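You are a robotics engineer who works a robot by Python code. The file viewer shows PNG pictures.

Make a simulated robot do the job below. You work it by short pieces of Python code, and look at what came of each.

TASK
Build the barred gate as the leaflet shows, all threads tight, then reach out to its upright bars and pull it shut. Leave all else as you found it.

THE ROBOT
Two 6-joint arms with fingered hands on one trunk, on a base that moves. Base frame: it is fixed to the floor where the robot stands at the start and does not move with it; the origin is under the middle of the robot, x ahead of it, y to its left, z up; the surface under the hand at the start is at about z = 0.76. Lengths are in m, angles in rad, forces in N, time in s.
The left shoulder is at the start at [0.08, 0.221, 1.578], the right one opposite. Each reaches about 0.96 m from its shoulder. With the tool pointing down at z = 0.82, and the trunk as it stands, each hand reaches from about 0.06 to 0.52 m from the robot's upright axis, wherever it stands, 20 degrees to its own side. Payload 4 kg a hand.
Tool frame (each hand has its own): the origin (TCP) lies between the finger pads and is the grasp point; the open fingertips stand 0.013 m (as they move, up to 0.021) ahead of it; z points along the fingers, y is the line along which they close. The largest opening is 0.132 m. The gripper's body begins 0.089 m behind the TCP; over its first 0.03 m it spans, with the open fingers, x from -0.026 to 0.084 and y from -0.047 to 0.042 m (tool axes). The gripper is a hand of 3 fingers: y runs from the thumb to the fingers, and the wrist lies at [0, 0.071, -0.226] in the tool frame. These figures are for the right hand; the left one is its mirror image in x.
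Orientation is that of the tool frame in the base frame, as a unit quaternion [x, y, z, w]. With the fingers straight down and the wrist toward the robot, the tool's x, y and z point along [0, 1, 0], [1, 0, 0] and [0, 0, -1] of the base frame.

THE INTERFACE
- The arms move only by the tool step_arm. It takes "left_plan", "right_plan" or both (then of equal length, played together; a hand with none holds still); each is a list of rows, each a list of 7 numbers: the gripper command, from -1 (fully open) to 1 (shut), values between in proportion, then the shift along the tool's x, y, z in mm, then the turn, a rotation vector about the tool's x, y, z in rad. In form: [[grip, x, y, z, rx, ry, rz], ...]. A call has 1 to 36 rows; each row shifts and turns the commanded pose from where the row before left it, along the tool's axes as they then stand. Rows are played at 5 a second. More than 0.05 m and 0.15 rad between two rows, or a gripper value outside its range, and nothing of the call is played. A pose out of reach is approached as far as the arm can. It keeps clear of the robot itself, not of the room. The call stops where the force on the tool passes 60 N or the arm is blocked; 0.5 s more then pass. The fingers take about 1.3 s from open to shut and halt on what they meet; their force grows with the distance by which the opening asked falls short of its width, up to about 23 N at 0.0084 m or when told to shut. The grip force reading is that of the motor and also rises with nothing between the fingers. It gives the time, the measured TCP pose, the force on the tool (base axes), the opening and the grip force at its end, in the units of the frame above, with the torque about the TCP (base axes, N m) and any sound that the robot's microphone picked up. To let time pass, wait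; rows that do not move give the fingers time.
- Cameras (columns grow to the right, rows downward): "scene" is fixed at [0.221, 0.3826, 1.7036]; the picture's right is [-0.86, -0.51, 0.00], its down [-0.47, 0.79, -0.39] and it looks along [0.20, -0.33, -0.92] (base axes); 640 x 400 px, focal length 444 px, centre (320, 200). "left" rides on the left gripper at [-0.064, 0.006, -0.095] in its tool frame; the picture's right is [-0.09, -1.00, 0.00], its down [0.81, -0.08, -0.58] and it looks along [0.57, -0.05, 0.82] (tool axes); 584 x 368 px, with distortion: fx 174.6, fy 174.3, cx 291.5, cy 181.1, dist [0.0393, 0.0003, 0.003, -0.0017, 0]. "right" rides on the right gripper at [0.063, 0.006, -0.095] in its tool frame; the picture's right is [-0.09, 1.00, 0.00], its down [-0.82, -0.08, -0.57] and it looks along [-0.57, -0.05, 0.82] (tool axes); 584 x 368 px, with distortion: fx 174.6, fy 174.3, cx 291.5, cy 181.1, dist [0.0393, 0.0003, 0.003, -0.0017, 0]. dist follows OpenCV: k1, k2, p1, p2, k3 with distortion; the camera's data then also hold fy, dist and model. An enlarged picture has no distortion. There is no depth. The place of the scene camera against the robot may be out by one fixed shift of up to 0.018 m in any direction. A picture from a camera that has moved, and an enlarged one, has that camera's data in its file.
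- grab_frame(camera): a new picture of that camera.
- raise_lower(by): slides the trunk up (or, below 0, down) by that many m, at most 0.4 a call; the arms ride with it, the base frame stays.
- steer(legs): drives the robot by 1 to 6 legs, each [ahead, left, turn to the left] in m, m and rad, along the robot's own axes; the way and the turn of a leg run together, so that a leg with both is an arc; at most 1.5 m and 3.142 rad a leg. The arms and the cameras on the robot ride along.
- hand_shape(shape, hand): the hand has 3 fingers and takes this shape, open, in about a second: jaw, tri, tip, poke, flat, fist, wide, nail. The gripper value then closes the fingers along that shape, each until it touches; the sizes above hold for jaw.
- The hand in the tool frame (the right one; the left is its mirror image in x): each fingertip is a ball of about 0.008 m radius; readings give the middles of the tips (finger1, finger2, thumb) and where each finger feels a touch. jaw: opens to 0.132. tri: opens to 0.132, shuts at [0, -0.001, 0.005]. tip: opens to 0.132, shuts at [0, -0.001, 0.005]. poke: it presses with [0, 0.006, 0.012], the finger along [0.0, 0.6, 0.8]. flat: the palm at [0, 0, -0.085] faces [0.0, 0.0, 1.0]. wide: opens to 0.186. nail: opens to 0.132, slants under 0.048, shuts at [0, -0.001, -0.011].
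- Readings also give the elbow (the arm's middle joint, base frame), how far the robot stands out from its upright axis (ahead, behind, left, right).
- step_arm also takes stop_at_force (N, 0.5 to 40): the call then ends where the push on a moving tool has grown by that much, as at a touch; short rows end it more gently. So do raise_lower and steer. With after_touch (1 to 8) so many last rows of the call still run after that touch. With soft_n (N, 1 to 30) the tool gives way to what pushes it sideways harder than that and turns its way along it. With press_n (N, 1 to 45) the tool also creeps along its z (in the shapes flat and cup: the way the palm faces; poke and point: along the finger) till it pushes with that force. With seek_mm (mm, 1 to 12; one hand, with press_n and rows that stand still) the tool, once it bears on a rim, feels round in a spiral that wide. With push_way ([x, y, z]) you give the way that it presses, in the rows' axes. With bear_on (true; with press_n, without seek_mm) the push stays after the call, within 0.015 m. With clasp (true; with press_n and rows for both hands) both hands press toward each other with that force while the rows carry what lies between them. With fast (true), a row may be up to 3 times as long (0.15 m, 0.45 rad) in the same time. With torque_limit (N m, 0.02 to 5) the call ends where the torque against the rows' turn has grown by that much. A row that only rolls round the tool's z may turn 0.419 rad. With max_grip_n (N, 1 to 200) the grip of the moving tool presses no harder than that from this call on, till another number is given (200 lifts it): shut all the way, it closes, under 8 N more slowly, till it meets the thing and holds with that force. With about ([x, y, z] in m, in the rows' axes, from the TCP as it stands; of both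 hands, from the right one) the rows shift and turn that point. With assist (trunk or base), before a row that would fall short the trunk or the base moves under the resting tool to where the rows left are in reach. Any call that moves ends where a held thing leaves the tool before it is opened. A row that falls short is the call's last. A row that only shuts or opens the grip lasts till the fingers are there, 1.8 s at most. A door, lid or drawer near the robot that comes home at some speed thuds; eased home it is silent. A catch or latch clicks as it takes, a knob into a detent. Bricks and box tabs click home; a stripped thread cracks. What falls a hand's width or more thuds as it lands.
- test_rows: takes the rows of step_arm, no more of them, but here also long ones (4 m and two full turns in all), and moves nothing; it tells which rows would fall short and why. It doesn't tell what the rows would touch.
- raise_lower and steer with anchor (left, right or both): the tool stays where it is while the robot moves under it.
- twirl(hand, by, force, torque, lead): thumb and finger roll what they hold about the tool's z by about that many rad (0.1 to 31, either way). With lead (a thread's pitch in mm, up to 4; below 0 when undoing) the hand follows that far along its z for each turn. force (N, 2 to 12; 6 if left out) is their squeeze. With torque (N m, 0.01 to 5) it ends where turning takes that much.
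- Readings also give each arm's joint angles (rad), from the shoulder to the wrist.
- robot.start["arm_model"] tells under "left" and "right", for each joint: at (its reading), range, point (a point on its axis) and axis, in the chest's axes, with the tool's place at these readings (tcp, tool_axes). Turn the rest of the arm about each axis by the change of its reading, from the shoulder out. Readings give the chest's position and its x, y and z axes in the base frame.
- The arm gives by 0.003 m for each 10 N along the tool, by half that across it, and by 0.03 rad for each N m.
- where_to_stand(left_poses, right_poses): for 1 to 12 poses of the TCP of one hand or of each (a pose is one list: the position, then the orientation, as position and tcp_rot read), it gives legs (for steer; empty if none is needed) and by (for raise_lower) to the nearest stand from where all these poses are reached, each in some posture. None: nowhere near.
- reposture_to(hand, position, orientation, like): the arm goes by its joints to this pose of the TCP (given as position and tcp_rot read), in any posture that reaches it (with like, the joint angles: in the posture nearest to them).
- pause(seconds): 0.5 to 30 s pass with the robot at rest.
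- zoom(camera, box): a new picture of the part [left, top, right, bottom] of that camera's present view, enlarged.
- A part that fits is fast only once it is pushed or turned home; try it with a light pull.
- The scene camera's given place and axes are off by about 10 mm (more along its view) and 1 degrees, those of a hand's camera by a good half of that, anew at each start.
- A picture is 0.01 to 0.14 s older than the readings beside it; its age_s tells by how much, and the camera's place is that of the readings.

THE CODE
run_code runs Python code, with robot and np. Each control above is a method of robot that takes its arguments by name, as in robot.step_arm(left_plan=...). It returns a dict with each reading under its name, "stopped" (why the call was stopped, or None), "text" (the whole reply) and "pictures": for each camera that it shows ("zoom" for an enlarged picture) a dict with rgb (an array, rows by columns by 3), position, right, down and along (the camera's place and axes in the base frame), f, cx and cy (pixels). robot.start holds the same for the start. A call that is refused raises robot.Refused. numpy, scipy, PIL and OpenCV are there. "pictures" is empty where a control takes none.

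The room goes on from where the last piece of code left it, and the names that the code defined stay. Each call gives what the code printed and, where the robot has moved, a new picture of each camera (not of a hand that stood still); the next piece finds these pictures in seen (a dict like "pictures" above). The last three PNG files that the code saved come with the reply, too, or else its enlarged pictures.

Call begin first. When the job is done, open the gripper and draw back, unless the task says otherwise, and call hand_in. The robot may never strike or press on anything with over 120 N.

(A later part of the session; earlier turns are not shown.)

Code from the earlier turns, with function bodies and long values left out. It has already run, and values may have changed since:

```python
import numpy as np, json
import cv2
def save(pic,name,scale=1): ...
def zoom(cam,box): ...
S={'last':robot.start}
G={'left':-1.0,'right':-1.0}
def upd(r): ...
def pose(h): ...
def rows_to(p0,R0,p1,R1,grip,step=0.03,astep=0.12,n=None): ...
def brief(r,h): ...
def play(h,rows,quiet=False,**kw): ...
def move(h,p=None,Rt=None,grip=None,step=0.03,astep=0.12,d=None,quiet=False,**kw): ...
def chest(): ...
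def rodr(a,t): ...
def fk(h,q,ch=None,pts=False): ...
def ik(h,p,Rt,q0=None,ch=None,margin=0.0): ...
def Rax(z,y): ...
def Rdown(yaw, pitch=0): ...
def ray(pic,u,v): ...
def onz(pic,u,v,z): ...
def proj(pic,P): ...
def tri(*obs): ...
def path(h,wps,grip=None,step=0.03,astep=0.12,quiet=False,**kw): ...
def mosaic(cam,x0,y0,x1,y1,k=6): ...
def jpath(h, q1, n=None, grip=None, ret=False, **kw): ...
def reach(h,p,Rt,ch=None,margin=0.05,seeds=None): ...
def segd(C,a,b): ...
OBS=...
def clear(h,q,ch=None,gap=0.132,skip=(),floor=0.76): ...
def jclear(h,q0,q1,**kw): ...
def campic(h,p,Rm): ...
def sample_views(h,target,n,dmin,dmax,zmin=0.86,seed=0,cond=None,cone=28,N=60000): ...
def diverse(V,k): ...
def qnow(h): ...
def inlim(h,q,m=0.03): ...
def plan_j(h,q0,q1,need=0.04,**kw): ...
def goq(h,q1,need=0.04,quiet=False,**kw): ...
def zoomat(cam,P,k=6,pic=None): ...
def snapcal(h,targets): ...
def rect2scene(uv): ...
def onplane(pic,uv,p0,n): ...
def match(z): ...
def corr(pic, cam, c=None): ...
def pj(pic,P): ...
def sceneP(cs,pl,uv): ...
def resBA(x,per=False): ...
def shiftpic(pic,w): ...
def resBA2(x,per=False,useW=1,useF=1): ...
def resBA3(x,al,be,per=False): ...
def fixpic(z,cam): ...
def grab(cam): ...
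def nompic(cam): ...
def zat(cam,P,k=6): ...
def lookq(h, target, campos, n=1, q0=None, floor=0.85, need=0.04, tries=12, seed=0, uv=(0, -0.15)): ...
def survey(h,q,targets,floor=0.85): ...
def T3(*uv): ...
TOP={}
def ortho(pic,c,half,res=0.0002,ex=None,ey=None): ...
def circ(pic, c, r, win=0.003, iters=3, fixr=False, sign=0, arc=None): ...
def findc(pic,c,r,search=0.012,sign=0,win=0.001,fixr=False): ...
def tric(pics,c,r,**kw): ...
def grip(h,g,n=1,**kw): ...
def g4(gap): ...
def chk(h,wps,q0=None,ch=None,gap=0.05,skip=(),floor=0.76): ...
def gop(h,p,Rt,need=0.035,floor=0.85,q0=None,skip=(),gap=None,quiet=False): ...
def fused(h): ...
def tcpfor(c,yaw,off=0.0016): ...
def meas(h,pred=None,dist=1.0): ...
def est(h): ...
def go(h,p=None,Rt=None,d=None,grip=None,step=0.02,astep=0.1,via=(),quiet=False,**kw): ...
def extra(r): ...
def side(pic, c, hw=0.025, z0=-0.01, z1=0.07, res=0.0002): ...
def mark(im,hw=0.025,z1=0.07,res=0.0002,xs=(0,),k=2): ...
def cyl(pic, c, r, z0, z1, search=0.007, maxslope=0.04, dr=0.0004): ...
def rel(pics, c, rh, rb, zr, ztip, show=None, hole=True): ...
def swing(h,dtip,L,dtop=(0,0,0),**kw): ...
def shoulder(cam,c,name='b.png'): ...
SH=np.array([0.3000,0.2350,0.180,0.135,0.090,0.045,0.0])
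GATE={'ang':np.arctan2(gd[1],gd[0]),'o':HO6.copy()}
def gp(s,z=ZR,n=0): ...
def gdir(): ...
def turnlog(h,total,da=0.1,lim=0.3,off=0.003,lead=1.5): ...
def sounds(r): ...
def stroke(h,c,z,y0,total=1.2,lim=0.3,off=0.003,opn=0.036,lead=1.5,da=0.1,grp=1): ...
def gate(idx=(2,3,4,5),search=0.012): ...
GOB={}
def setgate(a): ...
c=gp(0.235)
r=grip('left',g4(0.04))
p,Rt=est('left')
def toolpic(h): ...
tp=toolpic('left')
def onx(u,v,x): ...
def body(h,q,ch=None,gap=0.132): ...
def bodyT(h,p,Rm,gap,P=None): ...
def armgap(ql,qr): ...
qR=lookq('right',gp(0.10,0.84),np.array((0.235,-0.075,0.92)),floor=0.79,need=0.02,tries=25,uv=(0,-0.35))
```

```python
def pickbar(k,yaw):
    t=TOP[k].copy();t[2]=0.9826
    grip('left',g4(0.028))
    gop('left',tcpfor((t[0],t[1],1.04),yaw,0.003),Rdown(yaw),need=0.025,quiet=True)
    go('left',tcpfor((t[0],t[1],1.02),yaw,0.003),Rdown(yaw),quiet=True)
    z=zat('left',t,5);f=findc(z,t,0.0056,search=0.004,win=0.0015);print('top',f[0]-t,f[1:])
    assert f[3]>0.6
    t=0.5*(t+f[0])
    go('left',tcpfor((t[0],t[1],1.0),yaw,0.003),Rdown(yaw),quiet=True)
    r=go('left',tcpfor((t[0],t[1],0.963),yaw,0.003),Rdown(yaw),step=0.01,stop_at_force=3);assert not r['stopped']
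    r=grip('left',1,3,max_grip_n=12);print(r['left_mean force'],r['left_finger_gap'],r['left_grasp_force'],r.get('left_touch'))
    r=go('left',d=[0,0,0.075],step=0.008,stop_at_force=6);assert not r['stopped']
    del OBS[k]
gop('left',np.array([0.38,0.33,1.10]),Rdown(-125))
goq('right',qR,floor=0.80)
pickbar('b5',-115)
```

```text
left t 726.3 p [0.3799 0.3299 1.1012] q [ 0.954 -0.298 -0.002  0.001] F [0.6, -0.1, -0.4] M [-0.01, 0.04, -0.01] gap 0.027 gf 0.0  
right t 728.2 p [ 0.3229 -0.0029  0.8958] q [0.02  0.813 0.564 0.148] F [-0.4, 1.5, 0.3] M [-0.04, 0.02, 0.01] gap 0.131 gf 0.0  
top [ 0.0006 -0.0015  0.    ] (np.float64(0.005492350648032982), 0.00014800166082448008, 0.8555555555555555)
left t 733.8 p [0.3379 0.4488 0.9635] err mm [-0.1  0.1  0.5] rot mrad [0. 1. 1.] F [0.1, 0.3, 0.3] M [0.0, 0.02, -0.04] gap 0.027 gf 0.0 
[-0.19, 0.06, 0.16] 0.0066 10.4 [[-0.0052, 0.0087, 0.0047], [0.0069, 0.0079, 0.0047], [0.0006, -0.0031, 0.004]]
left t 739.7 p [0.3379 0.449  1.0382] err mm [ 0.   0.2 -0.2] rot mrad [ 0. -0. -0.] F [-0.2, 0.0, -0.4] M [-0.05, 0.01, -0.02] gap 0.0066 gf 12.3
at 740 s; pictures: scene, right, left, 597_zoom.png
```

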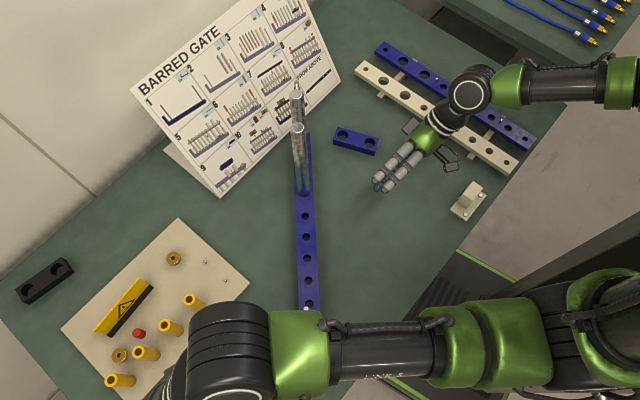

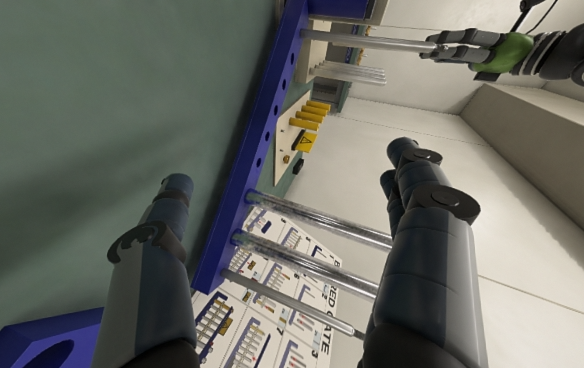

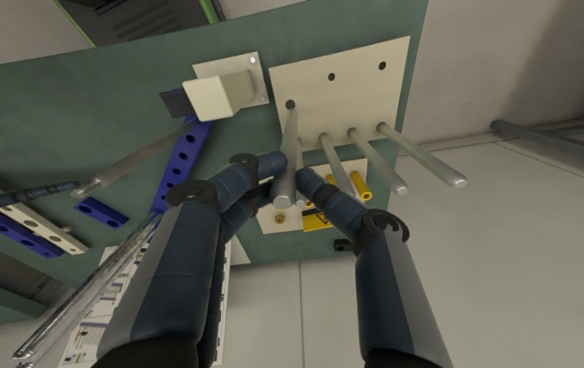

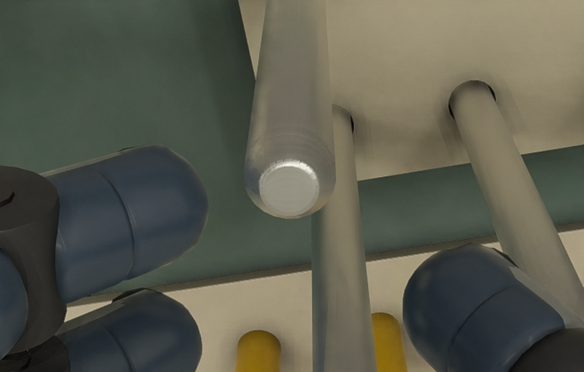

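```python
def carrybar(s,pre=()):
    c=gp(s);p,Rt=est('left');zc=1.038
    via=[(np.array([*xy,zc]),Rdown(y)) for xy,y in pre]+[(gp(max(min(s-0.02,0.15),0.02),zc,0.07),Rdown(-140))]
    r=go('left',tcpfor((*c[:2],zc),-145,0.004),Rdown(-145),via=via,step=0.015)
    r=go('left',tcpfor((*c[:2],zc-0.005),-145,0.004),Rdown(-145),step=0.005,quiet=True)
    return c
c=carrybar(0.18,[((0.365,0.39),-122)])
zr=zat('right',c+[0,0,0.03],4);zs=zat('scene',c+[0,0,0.03],6);zl=zat('left',c+[0,0,0.03],6)
save(np.hstack([mark(side(z,c)[0],xs=(-0.008,0,0.008)) for z in(zr,zs,zl)]),'a.png')
```

```text
left t 745.7 p [0.4365 0.1024 1.0367] err mm [ 0.5 -0.9 -1.3] rot mrad [ 3. -2.  2.] F [0.3, 0.0, -1.1] M [0.0, 0.02, -0.01] gap 0.0061 gf 12.4
at 746 s; pictures: scene, left, a.png
```

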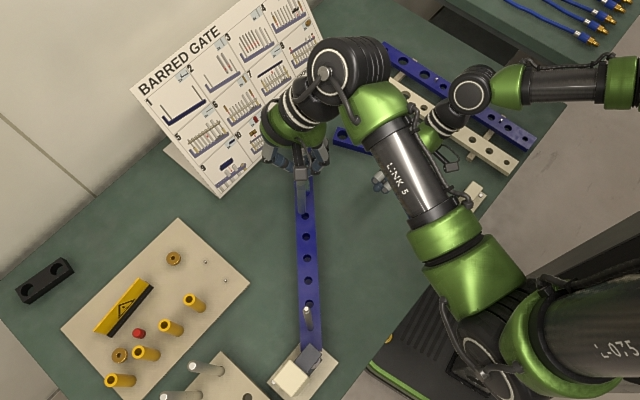

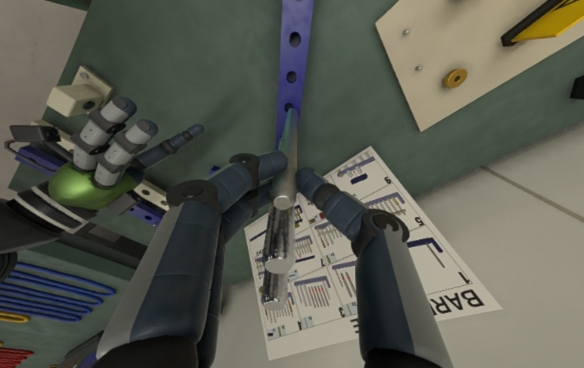

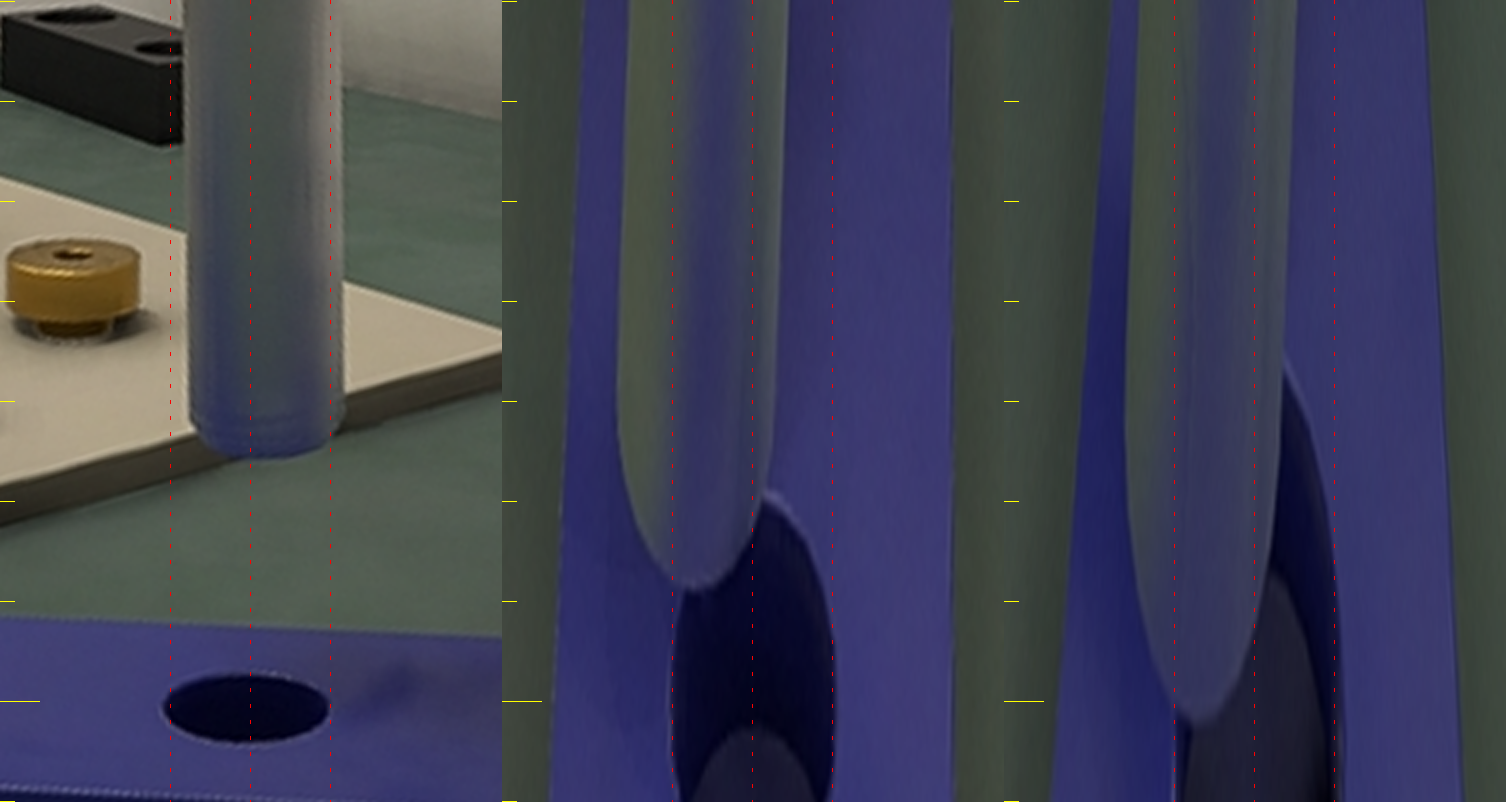

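```python
def measbar(c,zfoot,cams=('right','left','scene'),hole=True):
    pics=[zat(k,c+[0,0,0.03],4 if k=='right' else 6) for k in cams]
    return rel(pics,c,0.00825,0.0079,[(zfoot+0.006,zfoot+0.06)]*len(cams),zfoot,hole=hole)
def cyl(pic,c,r,z0,z1,search=0.009,maxslope=0.06,dr=0.0003):
    res=0.0001;hw=r+search+0.004
    im,ex=side(pic,c,hw,z0,z1,res);im=cv2.GaussianBlur(np.sqrt(im.astype(np.float32)+1),(0,0),1.5)[::3]
    g=np.sqrt(np.linalg.norm(cv2.Sobel(im,cv2.CV_32F,1,0),axis=2))
    zs=(round(z1/res)-np.arange(im.shape[0])*3)*res;zm=zs.mean();n=(im.shape[1]-1)//2;best=None
    for s in np.arange(-maxslope,maxslope+1e-9,0.002):
        M=np.float32([[1,-s*3,s*(zs[0]-zm)/res],[0,1,0]])
        pr=cv2.warpAffine(g,M,g.shape[::-1],flags=cv2.INTER_LINEAR|cv2.WARP_INVERSE_MAP).mean(0)
        o=np.arange(-int(search/res),int(search/res)+1)
        for k in range(int(round((r-dr)/res)),int(round((r+dr)/res))+1):
            sc=pr[n+o-k]*pr[n+o+k];j=sc.argmax()
            if best is None or sc[j]>best[0]:best=(sc[j],o[j]*res,s,k*res)
    return dict(mid=best[1],zm=zm,slope=best[2],r=best[3],score=best[0],ex=ex)
def topoff(c):
    p,Rt=est('left');o=p+Rt.apply([0,0.004,0])-c;o[2]=0;return o
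d,s=measbar(c,0.026)
swing('left',-d,0.197,dtop=-topoff(c))
go('left',d=[0,0,-0.008],step=0.004)
d,s=measbar(c,0.018)
```

```text
right hole [-1.5 -0.7] 1.0 off 2.0 slope -0.012 r 7.8
   left hole [-0.1 -0.3] 0.84 off -5.65 slope 0.038 r 7.9
   scene hole [-0.1  0.1] 0.93 off -6.02 slope 0.034 r 8.0
  offset mm [5.65 2.27] slope [-0.035 -0.014]
left t 747.1 p [0.4362 0.1033 1.033 ] err mm [ 0.2 -0.1 -0.1] rot mrad [ 1. -0. -2.] F [0.2, 0.0, -1.6] M [0.0, 0.0, 0.0] gap 0.0061 gf 11.5 
left t 748.0 p [0.4358 0.1032 1.025 ] err mm [-0.3 -0.1  0. ] rot mrad [-0. -1. -1.] F [0.4, -0.2, -1.2] M [0.0, -0.01, 0.01] gap 0.0061 gf 12.2 
   right hole [-1.6 -0.8] 0.99 off 0.73 slope -0.004 r 7.9
   left hole [-0.2 -1.1] 0.7 off -0.46 slope 0.008 r 8.0
   scene hole [-0. -0.] 0.82 off -0.3 slope 0.0 r 8.0
  offset mm [ 0.73 -0.34] slope [-0.006  0.001]
at 748 s; pictures: scene, left, a.png
```

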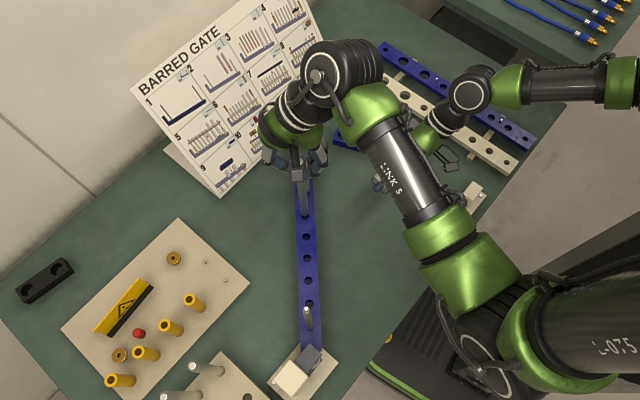

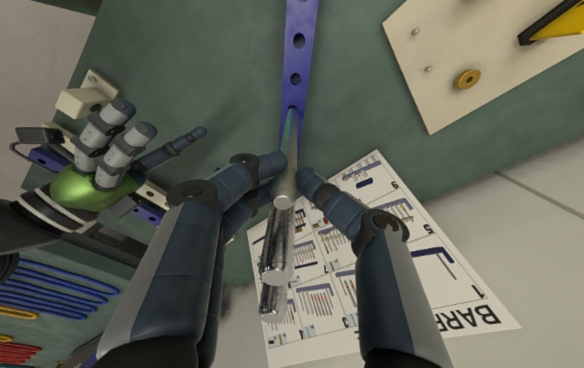

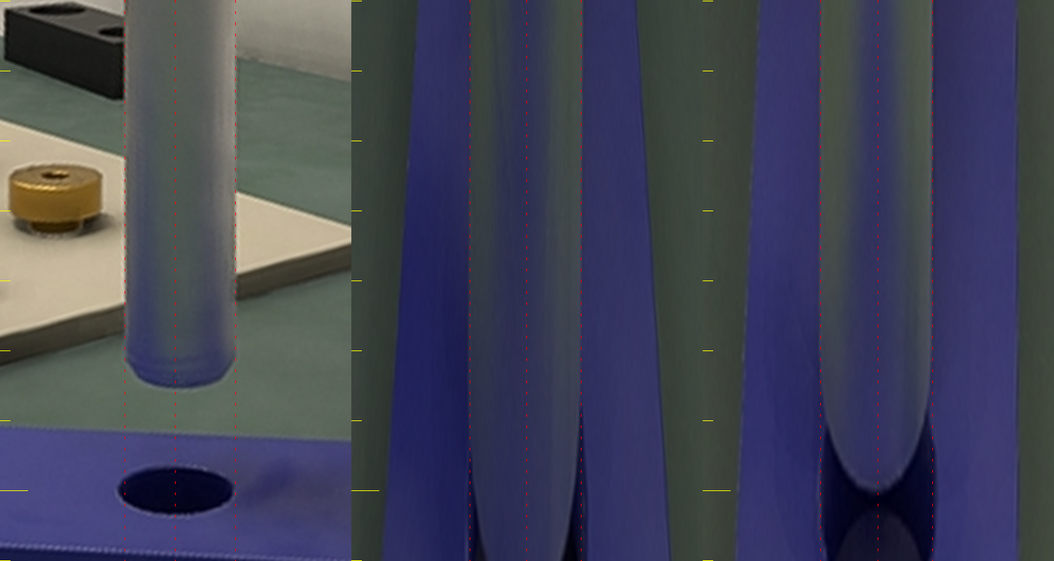

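```python
swing('left',-d,0.197,quiet=True)
go('left',d=[0,0,-0.012],step=0.004,quiet=True)
r=go('left',d=[0,0,-0.045],step=0.0025,stop_at_force=3);print(sounds(r))
shoulder('right',c)
```

```text
left t 750.7 p [0.4359 0.1033 1.0077] err mm [ 0.2  0.2 40. ] rot mrad [-1. -2. -2.] F [0.4, 0.6, 0.3] M [-0.03, -0.03, 0.0] gap 0.0063 gf 12.3 stopped in row 5 (left hand): the force on the tool changed by as much as was asked; the commanded pose now lies on the row's line, as far along as the tool got
[]
at 751 s; pictures: scene, left, b.png
```

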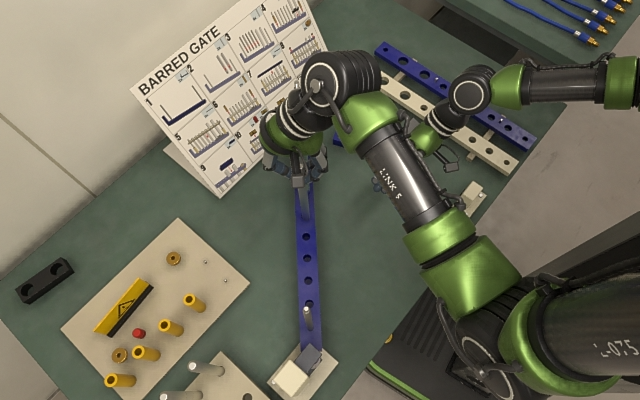

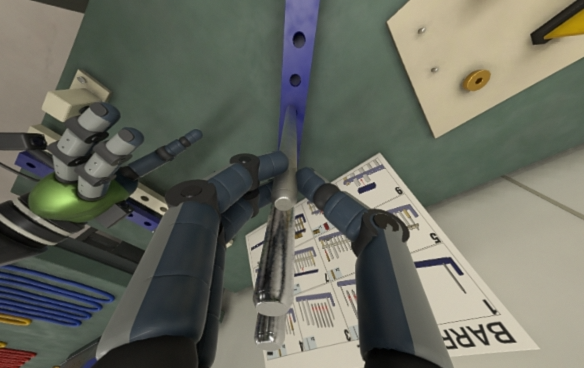

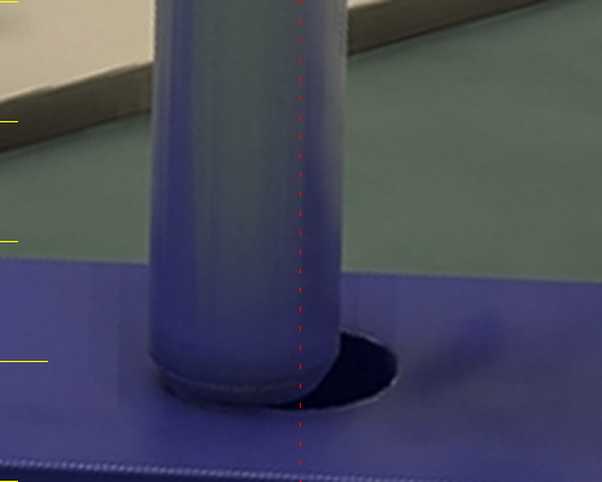

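```python
r=go('left',d=[0,0,0.012],step=0.004);print(r['left_touch'],r['left_fingertips'])
d,s=measbar(c,0.012)
upd(robot.pause(seconds=2))
d,s=measbar(c,0.012)
```

```text
left t 751.7 p [0.4367 0.1032 1.0195] err mm [ 0.8 -0.1 -0.2] rot mrad [ 1. -0.  0.] F [0.2, 0.3, -1.3] M [0.01, -0.01, 0.01] gap 0.0061 gf 11.5 
[[-0.006, 0.008, 0.0035], [0.008, 0.007, 0.0048], [0.0005, -0.0044, 0.0041]] [[-0.0127, 0.0109, 0.0034], [0.0119, 0.0116, 0.0054], [0.0007, -0.0099, 0.0044]]
   right hole [-1.5 -0.8] 0.97 off -2.53 slope 0.016 r 8.0
   left hole [ 1.4 -0.4] 0.68 off 2.5 slope -0.012 r 8.2
   scene hole [-0.1 -0.1] 0.78 off 2.06 slope -0.014 r 8.1
  offset mm [-3.24  0.54] slope [ 0.019 -0.004]
   right hole [-1.5 -0.8] 0.98 off -2.73 slope 0.016 r 8.0
   left hole [ 1.6 -0.3] 0.73 off 2.8 slope -0.012 r 8.2
   scene hole [-0.1 -0.3] 0.88 off 1.96 slope -0.014 r 8.1
  offset mm [-3.44  0.64] slope [ 0.019 -0.004]
at 754 s; pictures: scene, left, a.png
```

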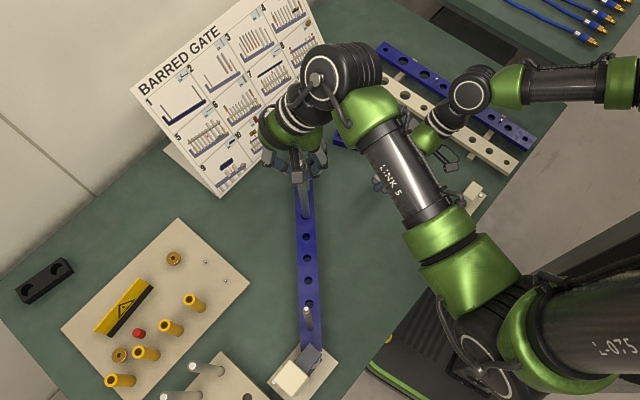

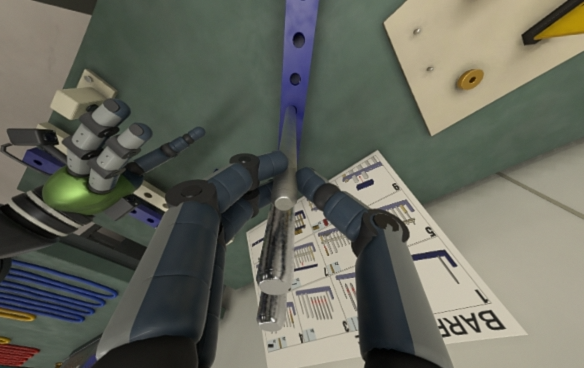

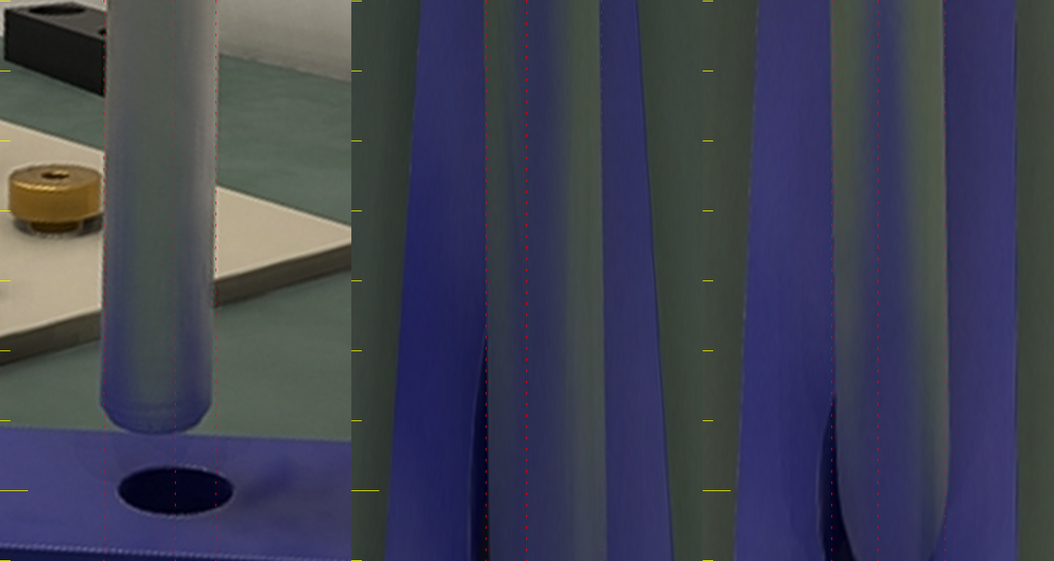

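```python
def align(c,zfoot,n=5,tol=0.0007,cams=('right','scene')):
    for i in range(n):
        d,s=measbar(c,zfoot,cams)
        if np.linalg.norm(d)<tol:return d
        swing('left',-d,0.197,dtop=-topoff(c)*(np.linalg.norm(topoff(c))>0.001),quiet=True)
    return d
swing('left',-d,0.197,quiet=True)
go('left',d=[0,0,-0.005],step=0.002,quiet=True)
d=align(c,0.007)
```

```text
right hole [-1.5 -0.8] 0.96 off -0.76 slope 0.008 r 8.0
   scene hole [-0.2 -0. ] 0.78 off 0.36 slope -0.008 r 8.0
  offset mm [-0.74  0.36] slope [ 0.011 -0.001]
   right hole [-1.4 -0.7] 0.94 off -1.26 slope 0.008 r 8.0
   scene hole [-0.2 -0.1] 0.72 off 0.56 slope -0.008 r 8.1
  offset mm [-1.2   0.63] slope [ 0.011 -0.001]
   right hole [-1.5 -0.8] 0.99 off -0.53 slope 0.004 r 7.9
   scene hole [-0.4  0. ] 0.71 off -0.17 slope -0.004 r 8.0
  offset mm [-0.2   0.53] slope [ 0.005 -0.001]
at 756 s; pictures: scene, left, a.png
```

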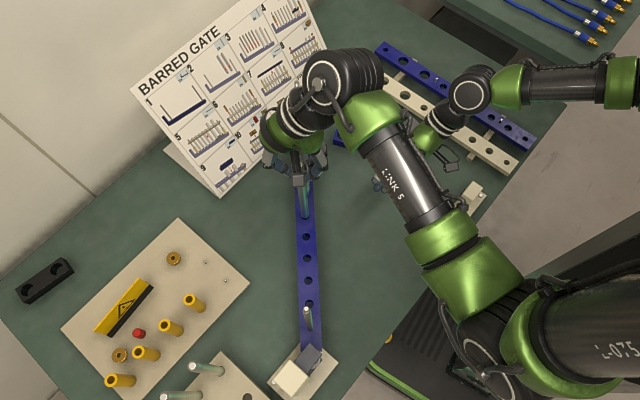

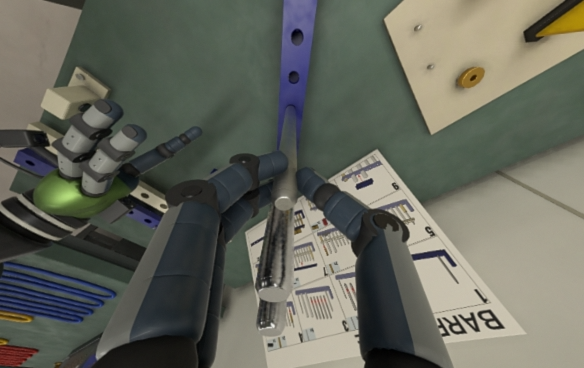

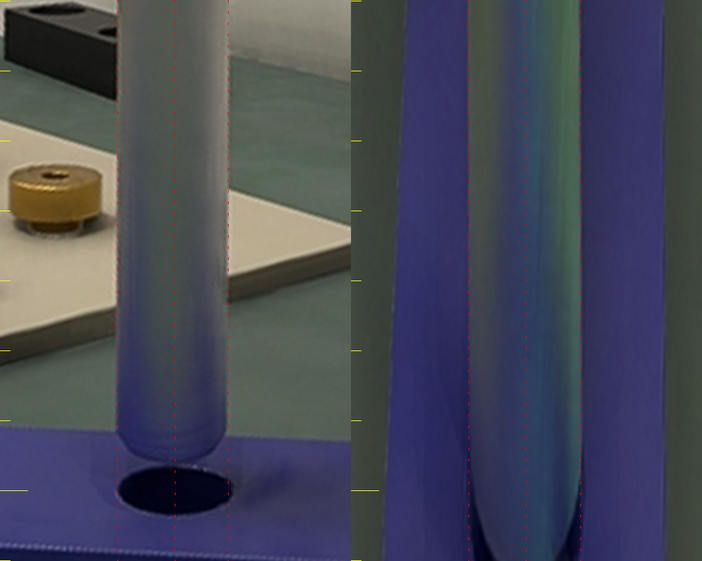

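```python
r=go('left',d=[0,0,-0.040],step=0.0025,stop_at_force=3);print(sounds(r))
shoulder('right',c)
```

```text
left t 759.5 p [0.4352 0.1035 0.9849] err mm [-1.5  0.2 10.3] rot mrad [ 2. -0. -1.] F [-0.8, 0.4, 1.7] M [0.02, 0.02, 0.03] gap 0.0064 gf 11.6 stopped in row 15 (left hand): the force on the tool changed by as much as was asked; the commanded pose now lies on the row's line, as far along as the tool got
['heard: snap']
at 760 s; pictures: scene, left, b.png
```

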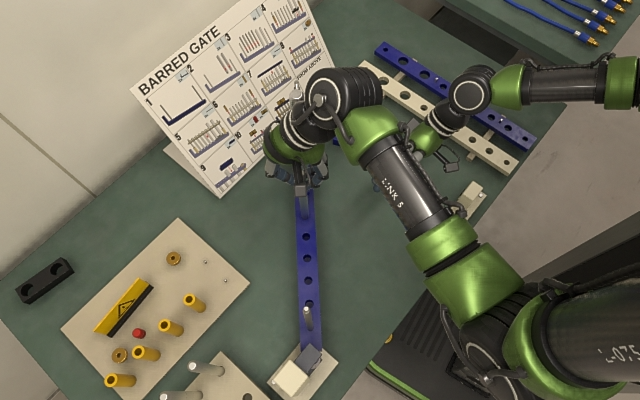

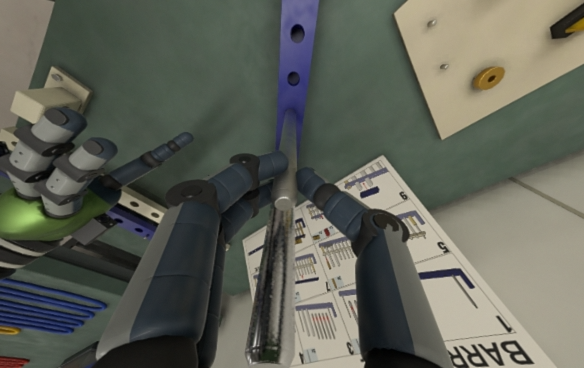

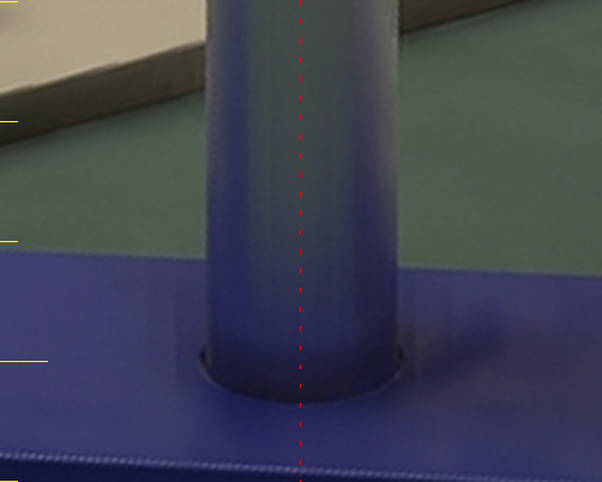

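```python
r=go('left',d=[0,0,-0.006],step=0.001,stop_at_force=6);print(sounds(r))
def release(h,gap,zup,**kw):
    r=grip(h,g4(gap));s1=sounds(r)
    r=play(h,[[G[h],0,0,-0.5,0,0,0]]+[[G[h],0,0,0,0,0,0]],quiet=True);meas(h)
    p,Rt=est(h);r=go(h,[p[0],p[1],zup],step=0.015,**kw);print(s1,sounds(r))
release('left',0.028,1.06)
z=zat('left',gp(0.18,1.004),5);print(findc(z,gp(0.18,1.004),0.0055,search=0.005,win=0.0015),gp(0.18))
zs=zat('scene',gp(0.18,1.004),6);save(zs,'a.png')
GOB['B2']=(0.18,1.0,0.008)
```

```text
left t 761.1 p [0.4351 0.1032 0.985 ] err mm [-0.1 -0.3  6.1] rot mrad [-1. -0. -1.] F [-0.8, 1.8, 2.7] M [0.04, 0.0, -0.03] gap 0.0062 gf 12.3 stopped in row 5 (left hand): the force on the tool changed by as much as was asked; the commanded pose now lies on the row's line, as far along as the tool got
[]
left t 764.7 p [0.4355 0.103  1.0604] err mm [0.4 0.  0.4] rot mrad [-1. -0. -0.] F [0.2, 0.5, -0.1] M [-0.01, -0.03, -0.03] gap 0.0277 gf 0.1 
[] []
(array([0.4333, 0.1011, 1.004 ]), np.float64(0.006427366317684976), 0.00016282165079731418, 0.7222222222222222) [0.4327 0.101  0.8098]
at 765 s; pictures: scene, left, a.png
```

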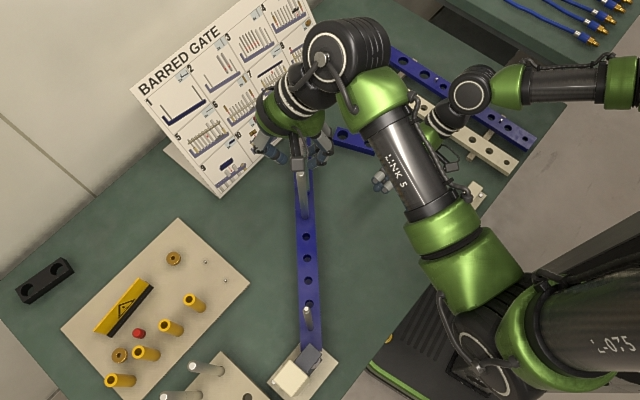

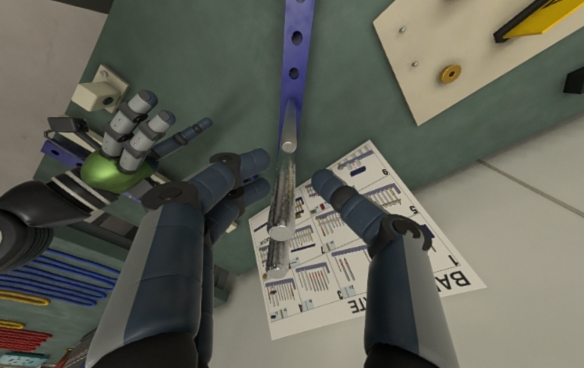

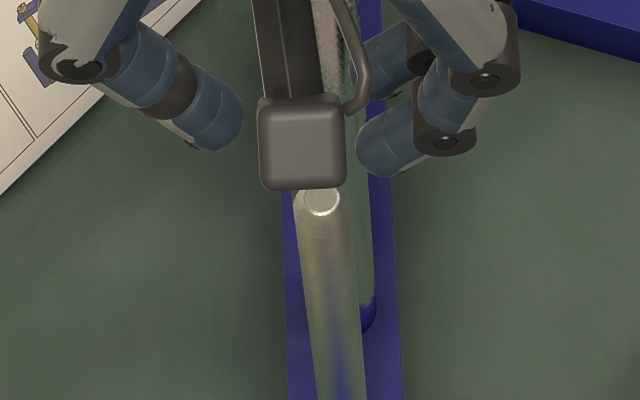

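```python
def insertbar(s,name,cams=('right','scene')):
    c=gp(s)
    d,_=measbar(c,0.026,cams);assert np.linalg.norm(d)<0.012
    swing('left',-d,0.197,dtop=-topoff(c),quiet=True)
    go('left',d=[0,0,-0.019],step=0.004,quiet=True,stop_at_force=3)
    for k in range(3):
        d=align(c,0.007,cams=cams);assert np.linalg.norm(d)<0.0012
        r=go('left',d=[0,0,-0.036],step=0.0025,stop_at_force=3);print(sounds(r))
        if est('left')[0][2]<1.0:break
        go('left',d=[0,0,0.007],step=0.004)
    else: raise RuntimeError('rim')
    r=go('left',d=[0,0,-0.006],step=0.001,stop_at_force=6);print(sounds(r))
    assert est('left')[0][2]<0.988
    release('left',0.028,1.06,quiet=True)
    GOB[name]=(s,1.0,0.008);setgate(GATE['ang'])
pickbar('b1',-120)
gate((3,4,5))
carrybar(0.135,[((0.41,0.37),-125)])
insertbar(0.135,'B3')
```

```text
top [ 0.0001 -0.0012  0.    ] (np.float64(0.005157728123121811), 9.968551330559603e-05, 0.9888888888888889)
left t 772.3 p [0.4074 0.4381 0.9631] err mm [-0.   0.4  0.1] rot mrad [ 1. -1.  2.] F [-0.7, 0.2, -0.3] M [0.0, 0.04, -0.01] gap 0.0277 gf 0.1 
[-0.05, -0.03, 0.13] 0.0077 11.6 [[-0.0069, 0.007, 0.0046], [0.0066, 0.0048, 0.0056], [-0.0009, -0.0048, 0.0035]]
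left t 777.4 p [0.4072 0.4388 1.0375] err mm [-0.2  0.6 -0.6] rot mrad [ 0. -1.  1.] F [-0.4, 0.1, 0.6] M [-0.01, 0.01, 0.04] gap 0.0067 gf 12.3 
gate -55.14 [0.3298 0.2487 0.8098] n 3 res 5e-05
left t 782.6 p [0.4099 0.1399 1.0387] err mm [-0.4 -0.4  0.7] rot mrad [1. 5. 3.] F [-0.7, -0.8, -1.0] M [-0.04, 0.01, 0.03] gap 0.0067 gf 12.0 
   right hole [-0.   0.2] 0.98 off 1.86 slope -0.008 r 7.8
   scene hole [-0. -0.] 0.81 off -6.49 slope 0.024 r 8.0
  offset mm [5.41 3.62] slope [-0.021 -0.013]
   right hole [-0.   0.2] 0.99 off 0.1 slope 0.0 r 7.9
   scene hole [-0.1 -0.2] 0.73 off -0.6 slope -0.006 r 8.0
  offset mm [0.46 0.39] slope [0.004 0.005]
left t 787.4 p [0.4122 0.1406 1.0085] err mm [ 1.5  0.6 30.2] rot mrad [-1. -1. -2.] F [0.0, -0.2, 0.4] M [0.01, -0.03, -0.02] gap 0.0068 gf 12.5 stopped in row 5 (left hand): the force on the tool changed by as much as was asked; the commanded pose now lies on the row's line, as far along as the tool got
[]
left t 788.1 p [0.4115 0.1405 1.015 ] err mm [-0.8 -0.  -0.5] rot mrad [-0. -0.  0.] F [-0.2, 0.0, -1.0] M [0.01, 0.0, 0.02] gap 0.0067 gf 11.9 
   right hole [-0.   0.2] 0.98 off -1.13 slope 0.004 r 7.9
   scene hole [-0.1 -0.1] 0.64 off -0.64 slope -0.008 r 8.0
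  offset mm [-0.3   1.41] slope [0.008 0.003]
   right hole [0.1 0.2] 0.97 off -2.03 slope 0.004 r 7.9
   scene hole [-0.2  0. ] 0.67 off -0.34 slope -0.008 r 8.1
  offset mm [-1.07  1.89] slope [0.008 0.003]
   right hole [0.  0.3] 0.99 off 0.9 slope -0.012 r 8.0
   scene hole [-0.1 -0.1] 0.73 off 0.9 slope -0.012 r 8.0
  offset mm [-0.02 -1.43] slope [0.    0.019]
   right hole [-0.   0.2] 0.97 off 1.0 slope -0.006 r 7.9
   scene hole [-0.3  0. ] 0.7 off -1.07 slope -0.004 r 8.0
  offset mm [1.33 0.04] slope [-0.001  0.008]
   right hole [0.1 0.1] 0.99 off -0.9 slope 0.0 r 7.9
   scene hole [-0.2 -0.2] 0.74 off 0.06 slope -0.008 r 8.0
  offset mm [-0.61  0.67] slope [0.005 0.006]
left t 794.6 p [0.4102 0.1392 0.9835] err mm [ 0.7 -1.6  4.7] rot mrad [-4.  3.  0.] F [-0.8, -1.5, 0.8] M [0.03, -0.02, 0.02] gap 0.0068 gf 12.3 stopped in row 15 (left hand): the force on the tool changed by as much as was asked; the commanded pose now lies on the row's line, as far along as the tool got
['heard: snap']
left t 796.1 p [0.4103 0.1391 0.9834] err mm [ 0.1 -0.1  5.9] rot mrad [ 0. -0.  0.] F [-1.5, -0.6, 2.1] M [0.0, 0.04, 0.03] gap 0.0068 gf 11.7 stopped in row 5 (left hand): the force on the tool changed by as much as was asked; the commanded pose now lies on the row's line, as far along as the tool got
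[]
[] []
at 800 s; pictures: scene, left, a.png
```

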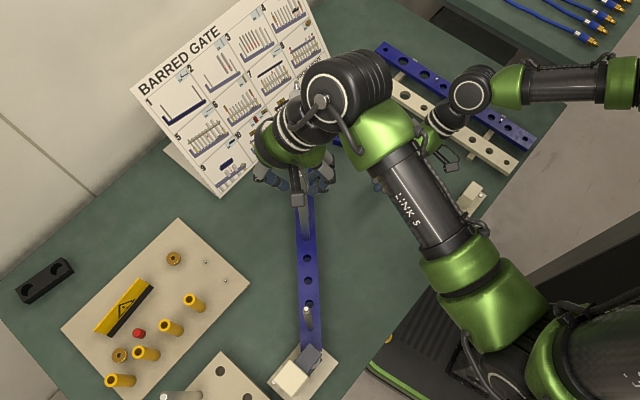

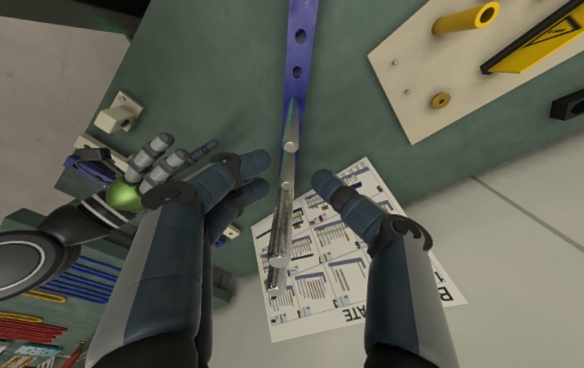

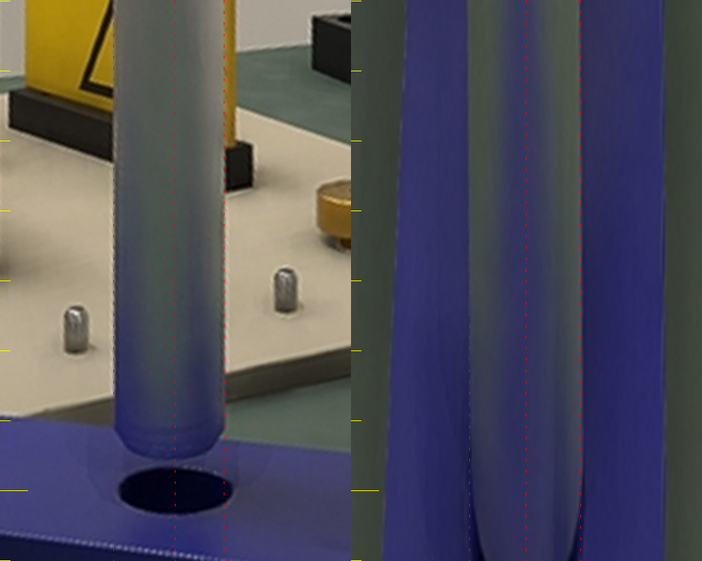

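```python
pickbar('b2',-115)
gate((4,5))
carrybar(0.09,[((0.41,0.37),-125)])
insertbar(0.09,'B4',cams=('right','left'))
```

```text
top [ 0.0009 -0.0007  0.    ] (np.float64(0.005166722867406952), 0.00010153208007089816, 1.0)
left t 807.6 p [0.4168 0.4924 0.9628] err mm [ 0.8  0.  -0.2] rot mrad [-1. -0. -2.] F [-0.4, -0.3, 0.1] M [0.0, -0.01, -0.02] gap 0.0292 gf 0.1 
[-0.06, 0.04, 0.12] 0.0083 9.9 [[-0.0079, 0.008, 0.0058], [0.0062, 0.0054, 0.0041], [-0.001, -0.0049, 0.0031]]
left t 813.3 p [0.4169 0.4923 1.0377] err mm [ 0.2 -0.1 -0.1] rot mrad [-1. -0. -1.] F [-0.2, 0.1, -1.6] M [-0.02, -0.01, -0.01] gap 0.0077 gf 12.2 
gate -55.08 [0.3299 0.2488 0.8098] n 2 res 5e-05
left t 818.8 p [0.384  0.1779 1.0377] err mm [-0.7  0.6 -0.3] rot mrad [ 1. -1.  6.] F [0.9, 0.2, -1.2] M [-0.07, 0.02, -0.02] gap 0.0073 gf 12.5 
   right hole [0.  0.1] 0.97 off -0.8 slope 0.0 r 7.8
   left hole [-0.4 -0.5] 0.72 off 6.71 slope 0.042 r 8.1
  offset mm [-4.24 -5.52] slope [-0.023 -0.039]
   right hole [-0.2  0. ] 0.97 off 0.23 slope -0.004 r 7.6
   left hole [ 0.3 -1.2] 0.77 off 1.22 slope 0.06 r 7.9
  offset mm [-0.5  -1.29] slope [-0.035 -0.051]
   right hole [-0.2  0.1] 0.96 off -0.9 slope 0.0 r 7.6
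   left hole [ 1.  -1.4] 0.87 off 0.42 slope 0.06 r 7.6
  offset mm [-0.85  0.34] slope [-0.032 -0.054]
   right hole [-0.1  0.1] 0.94 off -0.9 slope 0.0 r 7.6
   left hole [ 1.1 -1.1] 0.89 off 0.72 slope 0.06 r 7.6
  offset mm [-1.01  0.06] slope [-0.032 -0.054]
   right hole [-0.2  0.2] 0.91 off 0.66 slope -0.008 r 7.6
   left hole [ 1.9 -1.6] 0.87 off -0.68 slope 0.06 r 7.6
  offset mm [0.83 0.1 ] slope [-0.038 -0.048]
   right hole [-0.2  0.1] 0.9 off -1.83 slope 0.004 r 7.6
   left hole [ 1. -1.] 0.88 off 0.72 slope 0.06 r 7.8
  offset mm [-1.67  0.78] slope [-0.029 -0.057]
Traceback (most recent call last):
  File "code61", line 5, in <module>
    insertbar(0.09,'B4',cams=('right','left'))
    ~~~~~~~~~^^^^^^^^^^^^^^^^^^^^^^^^^^^^^^^^^
  File "code60", line 8, in insertbar
    d=align(c,0.007,cams=cams);assert np.linalg.norm(d)<0.0012
                                      ^^^^^^^^^^^^^^^^^^^^^^^^
AssertionError
at 825 s; pictures: scene, left, a.png
```

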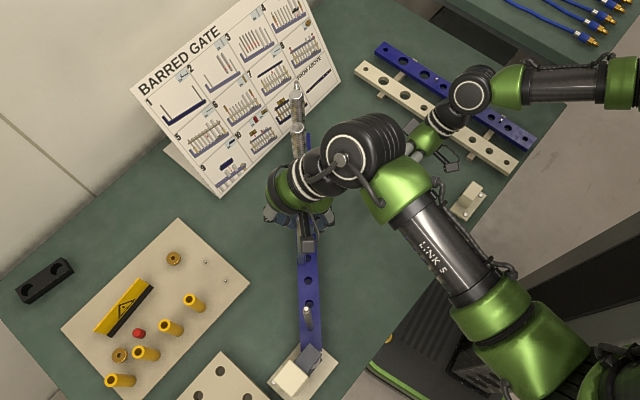

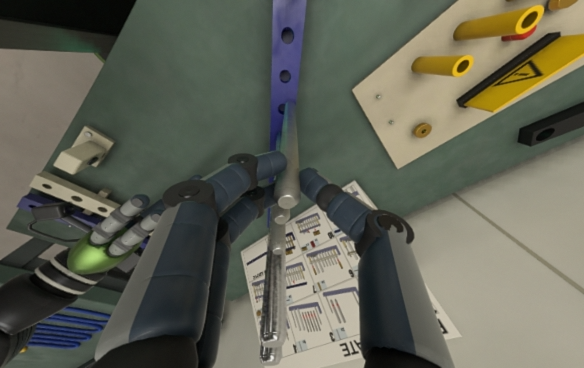

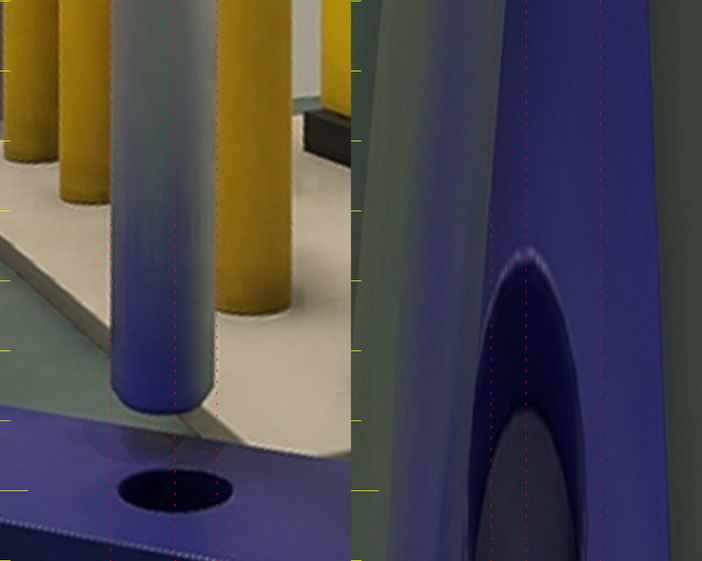

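```python
c=gp(0.09);u_,n_=gdir()
swing('left',-n_*0.0135+u_*0.0015,0.197,dtop=-topoff(c),astep=0.02)
zl=zat('left',c+[0,0,0.03],6);zs=zat('scene',c+[0,0,0.03],6);zr=zat('right',c+[0,0,0.03],4)
save(np.hstack([mark(side(z,c)[0],xs=(-0.008,0,0.008)) for z in(zr,zs,zl)]),'b.png',0.7)
d,s=measbar(c,0.008,('right','left'))
```

```text
left t 826.4 p [0.3847 0.1775 1.0139] err mm [-0.   0.2 -0.1] rot mrad [-1. -1.  0.] F [-0.2, 0.3, -1.0] M [-0.04, -0.01, -0.01] gap 0.0083 gf 8.3 
   right hole [0.1 0.6] 0.91 off -4.96 slope 0.02 r 7.9
   left hole [-2.3  4.3] 0.56 off 1.33 slope -0.01 r 8.0
  offset mm [-3.93  3.1 ] slope [ 0.018 -0.008]
at 826 s; pictures: scene, left, b.png, a.png
```

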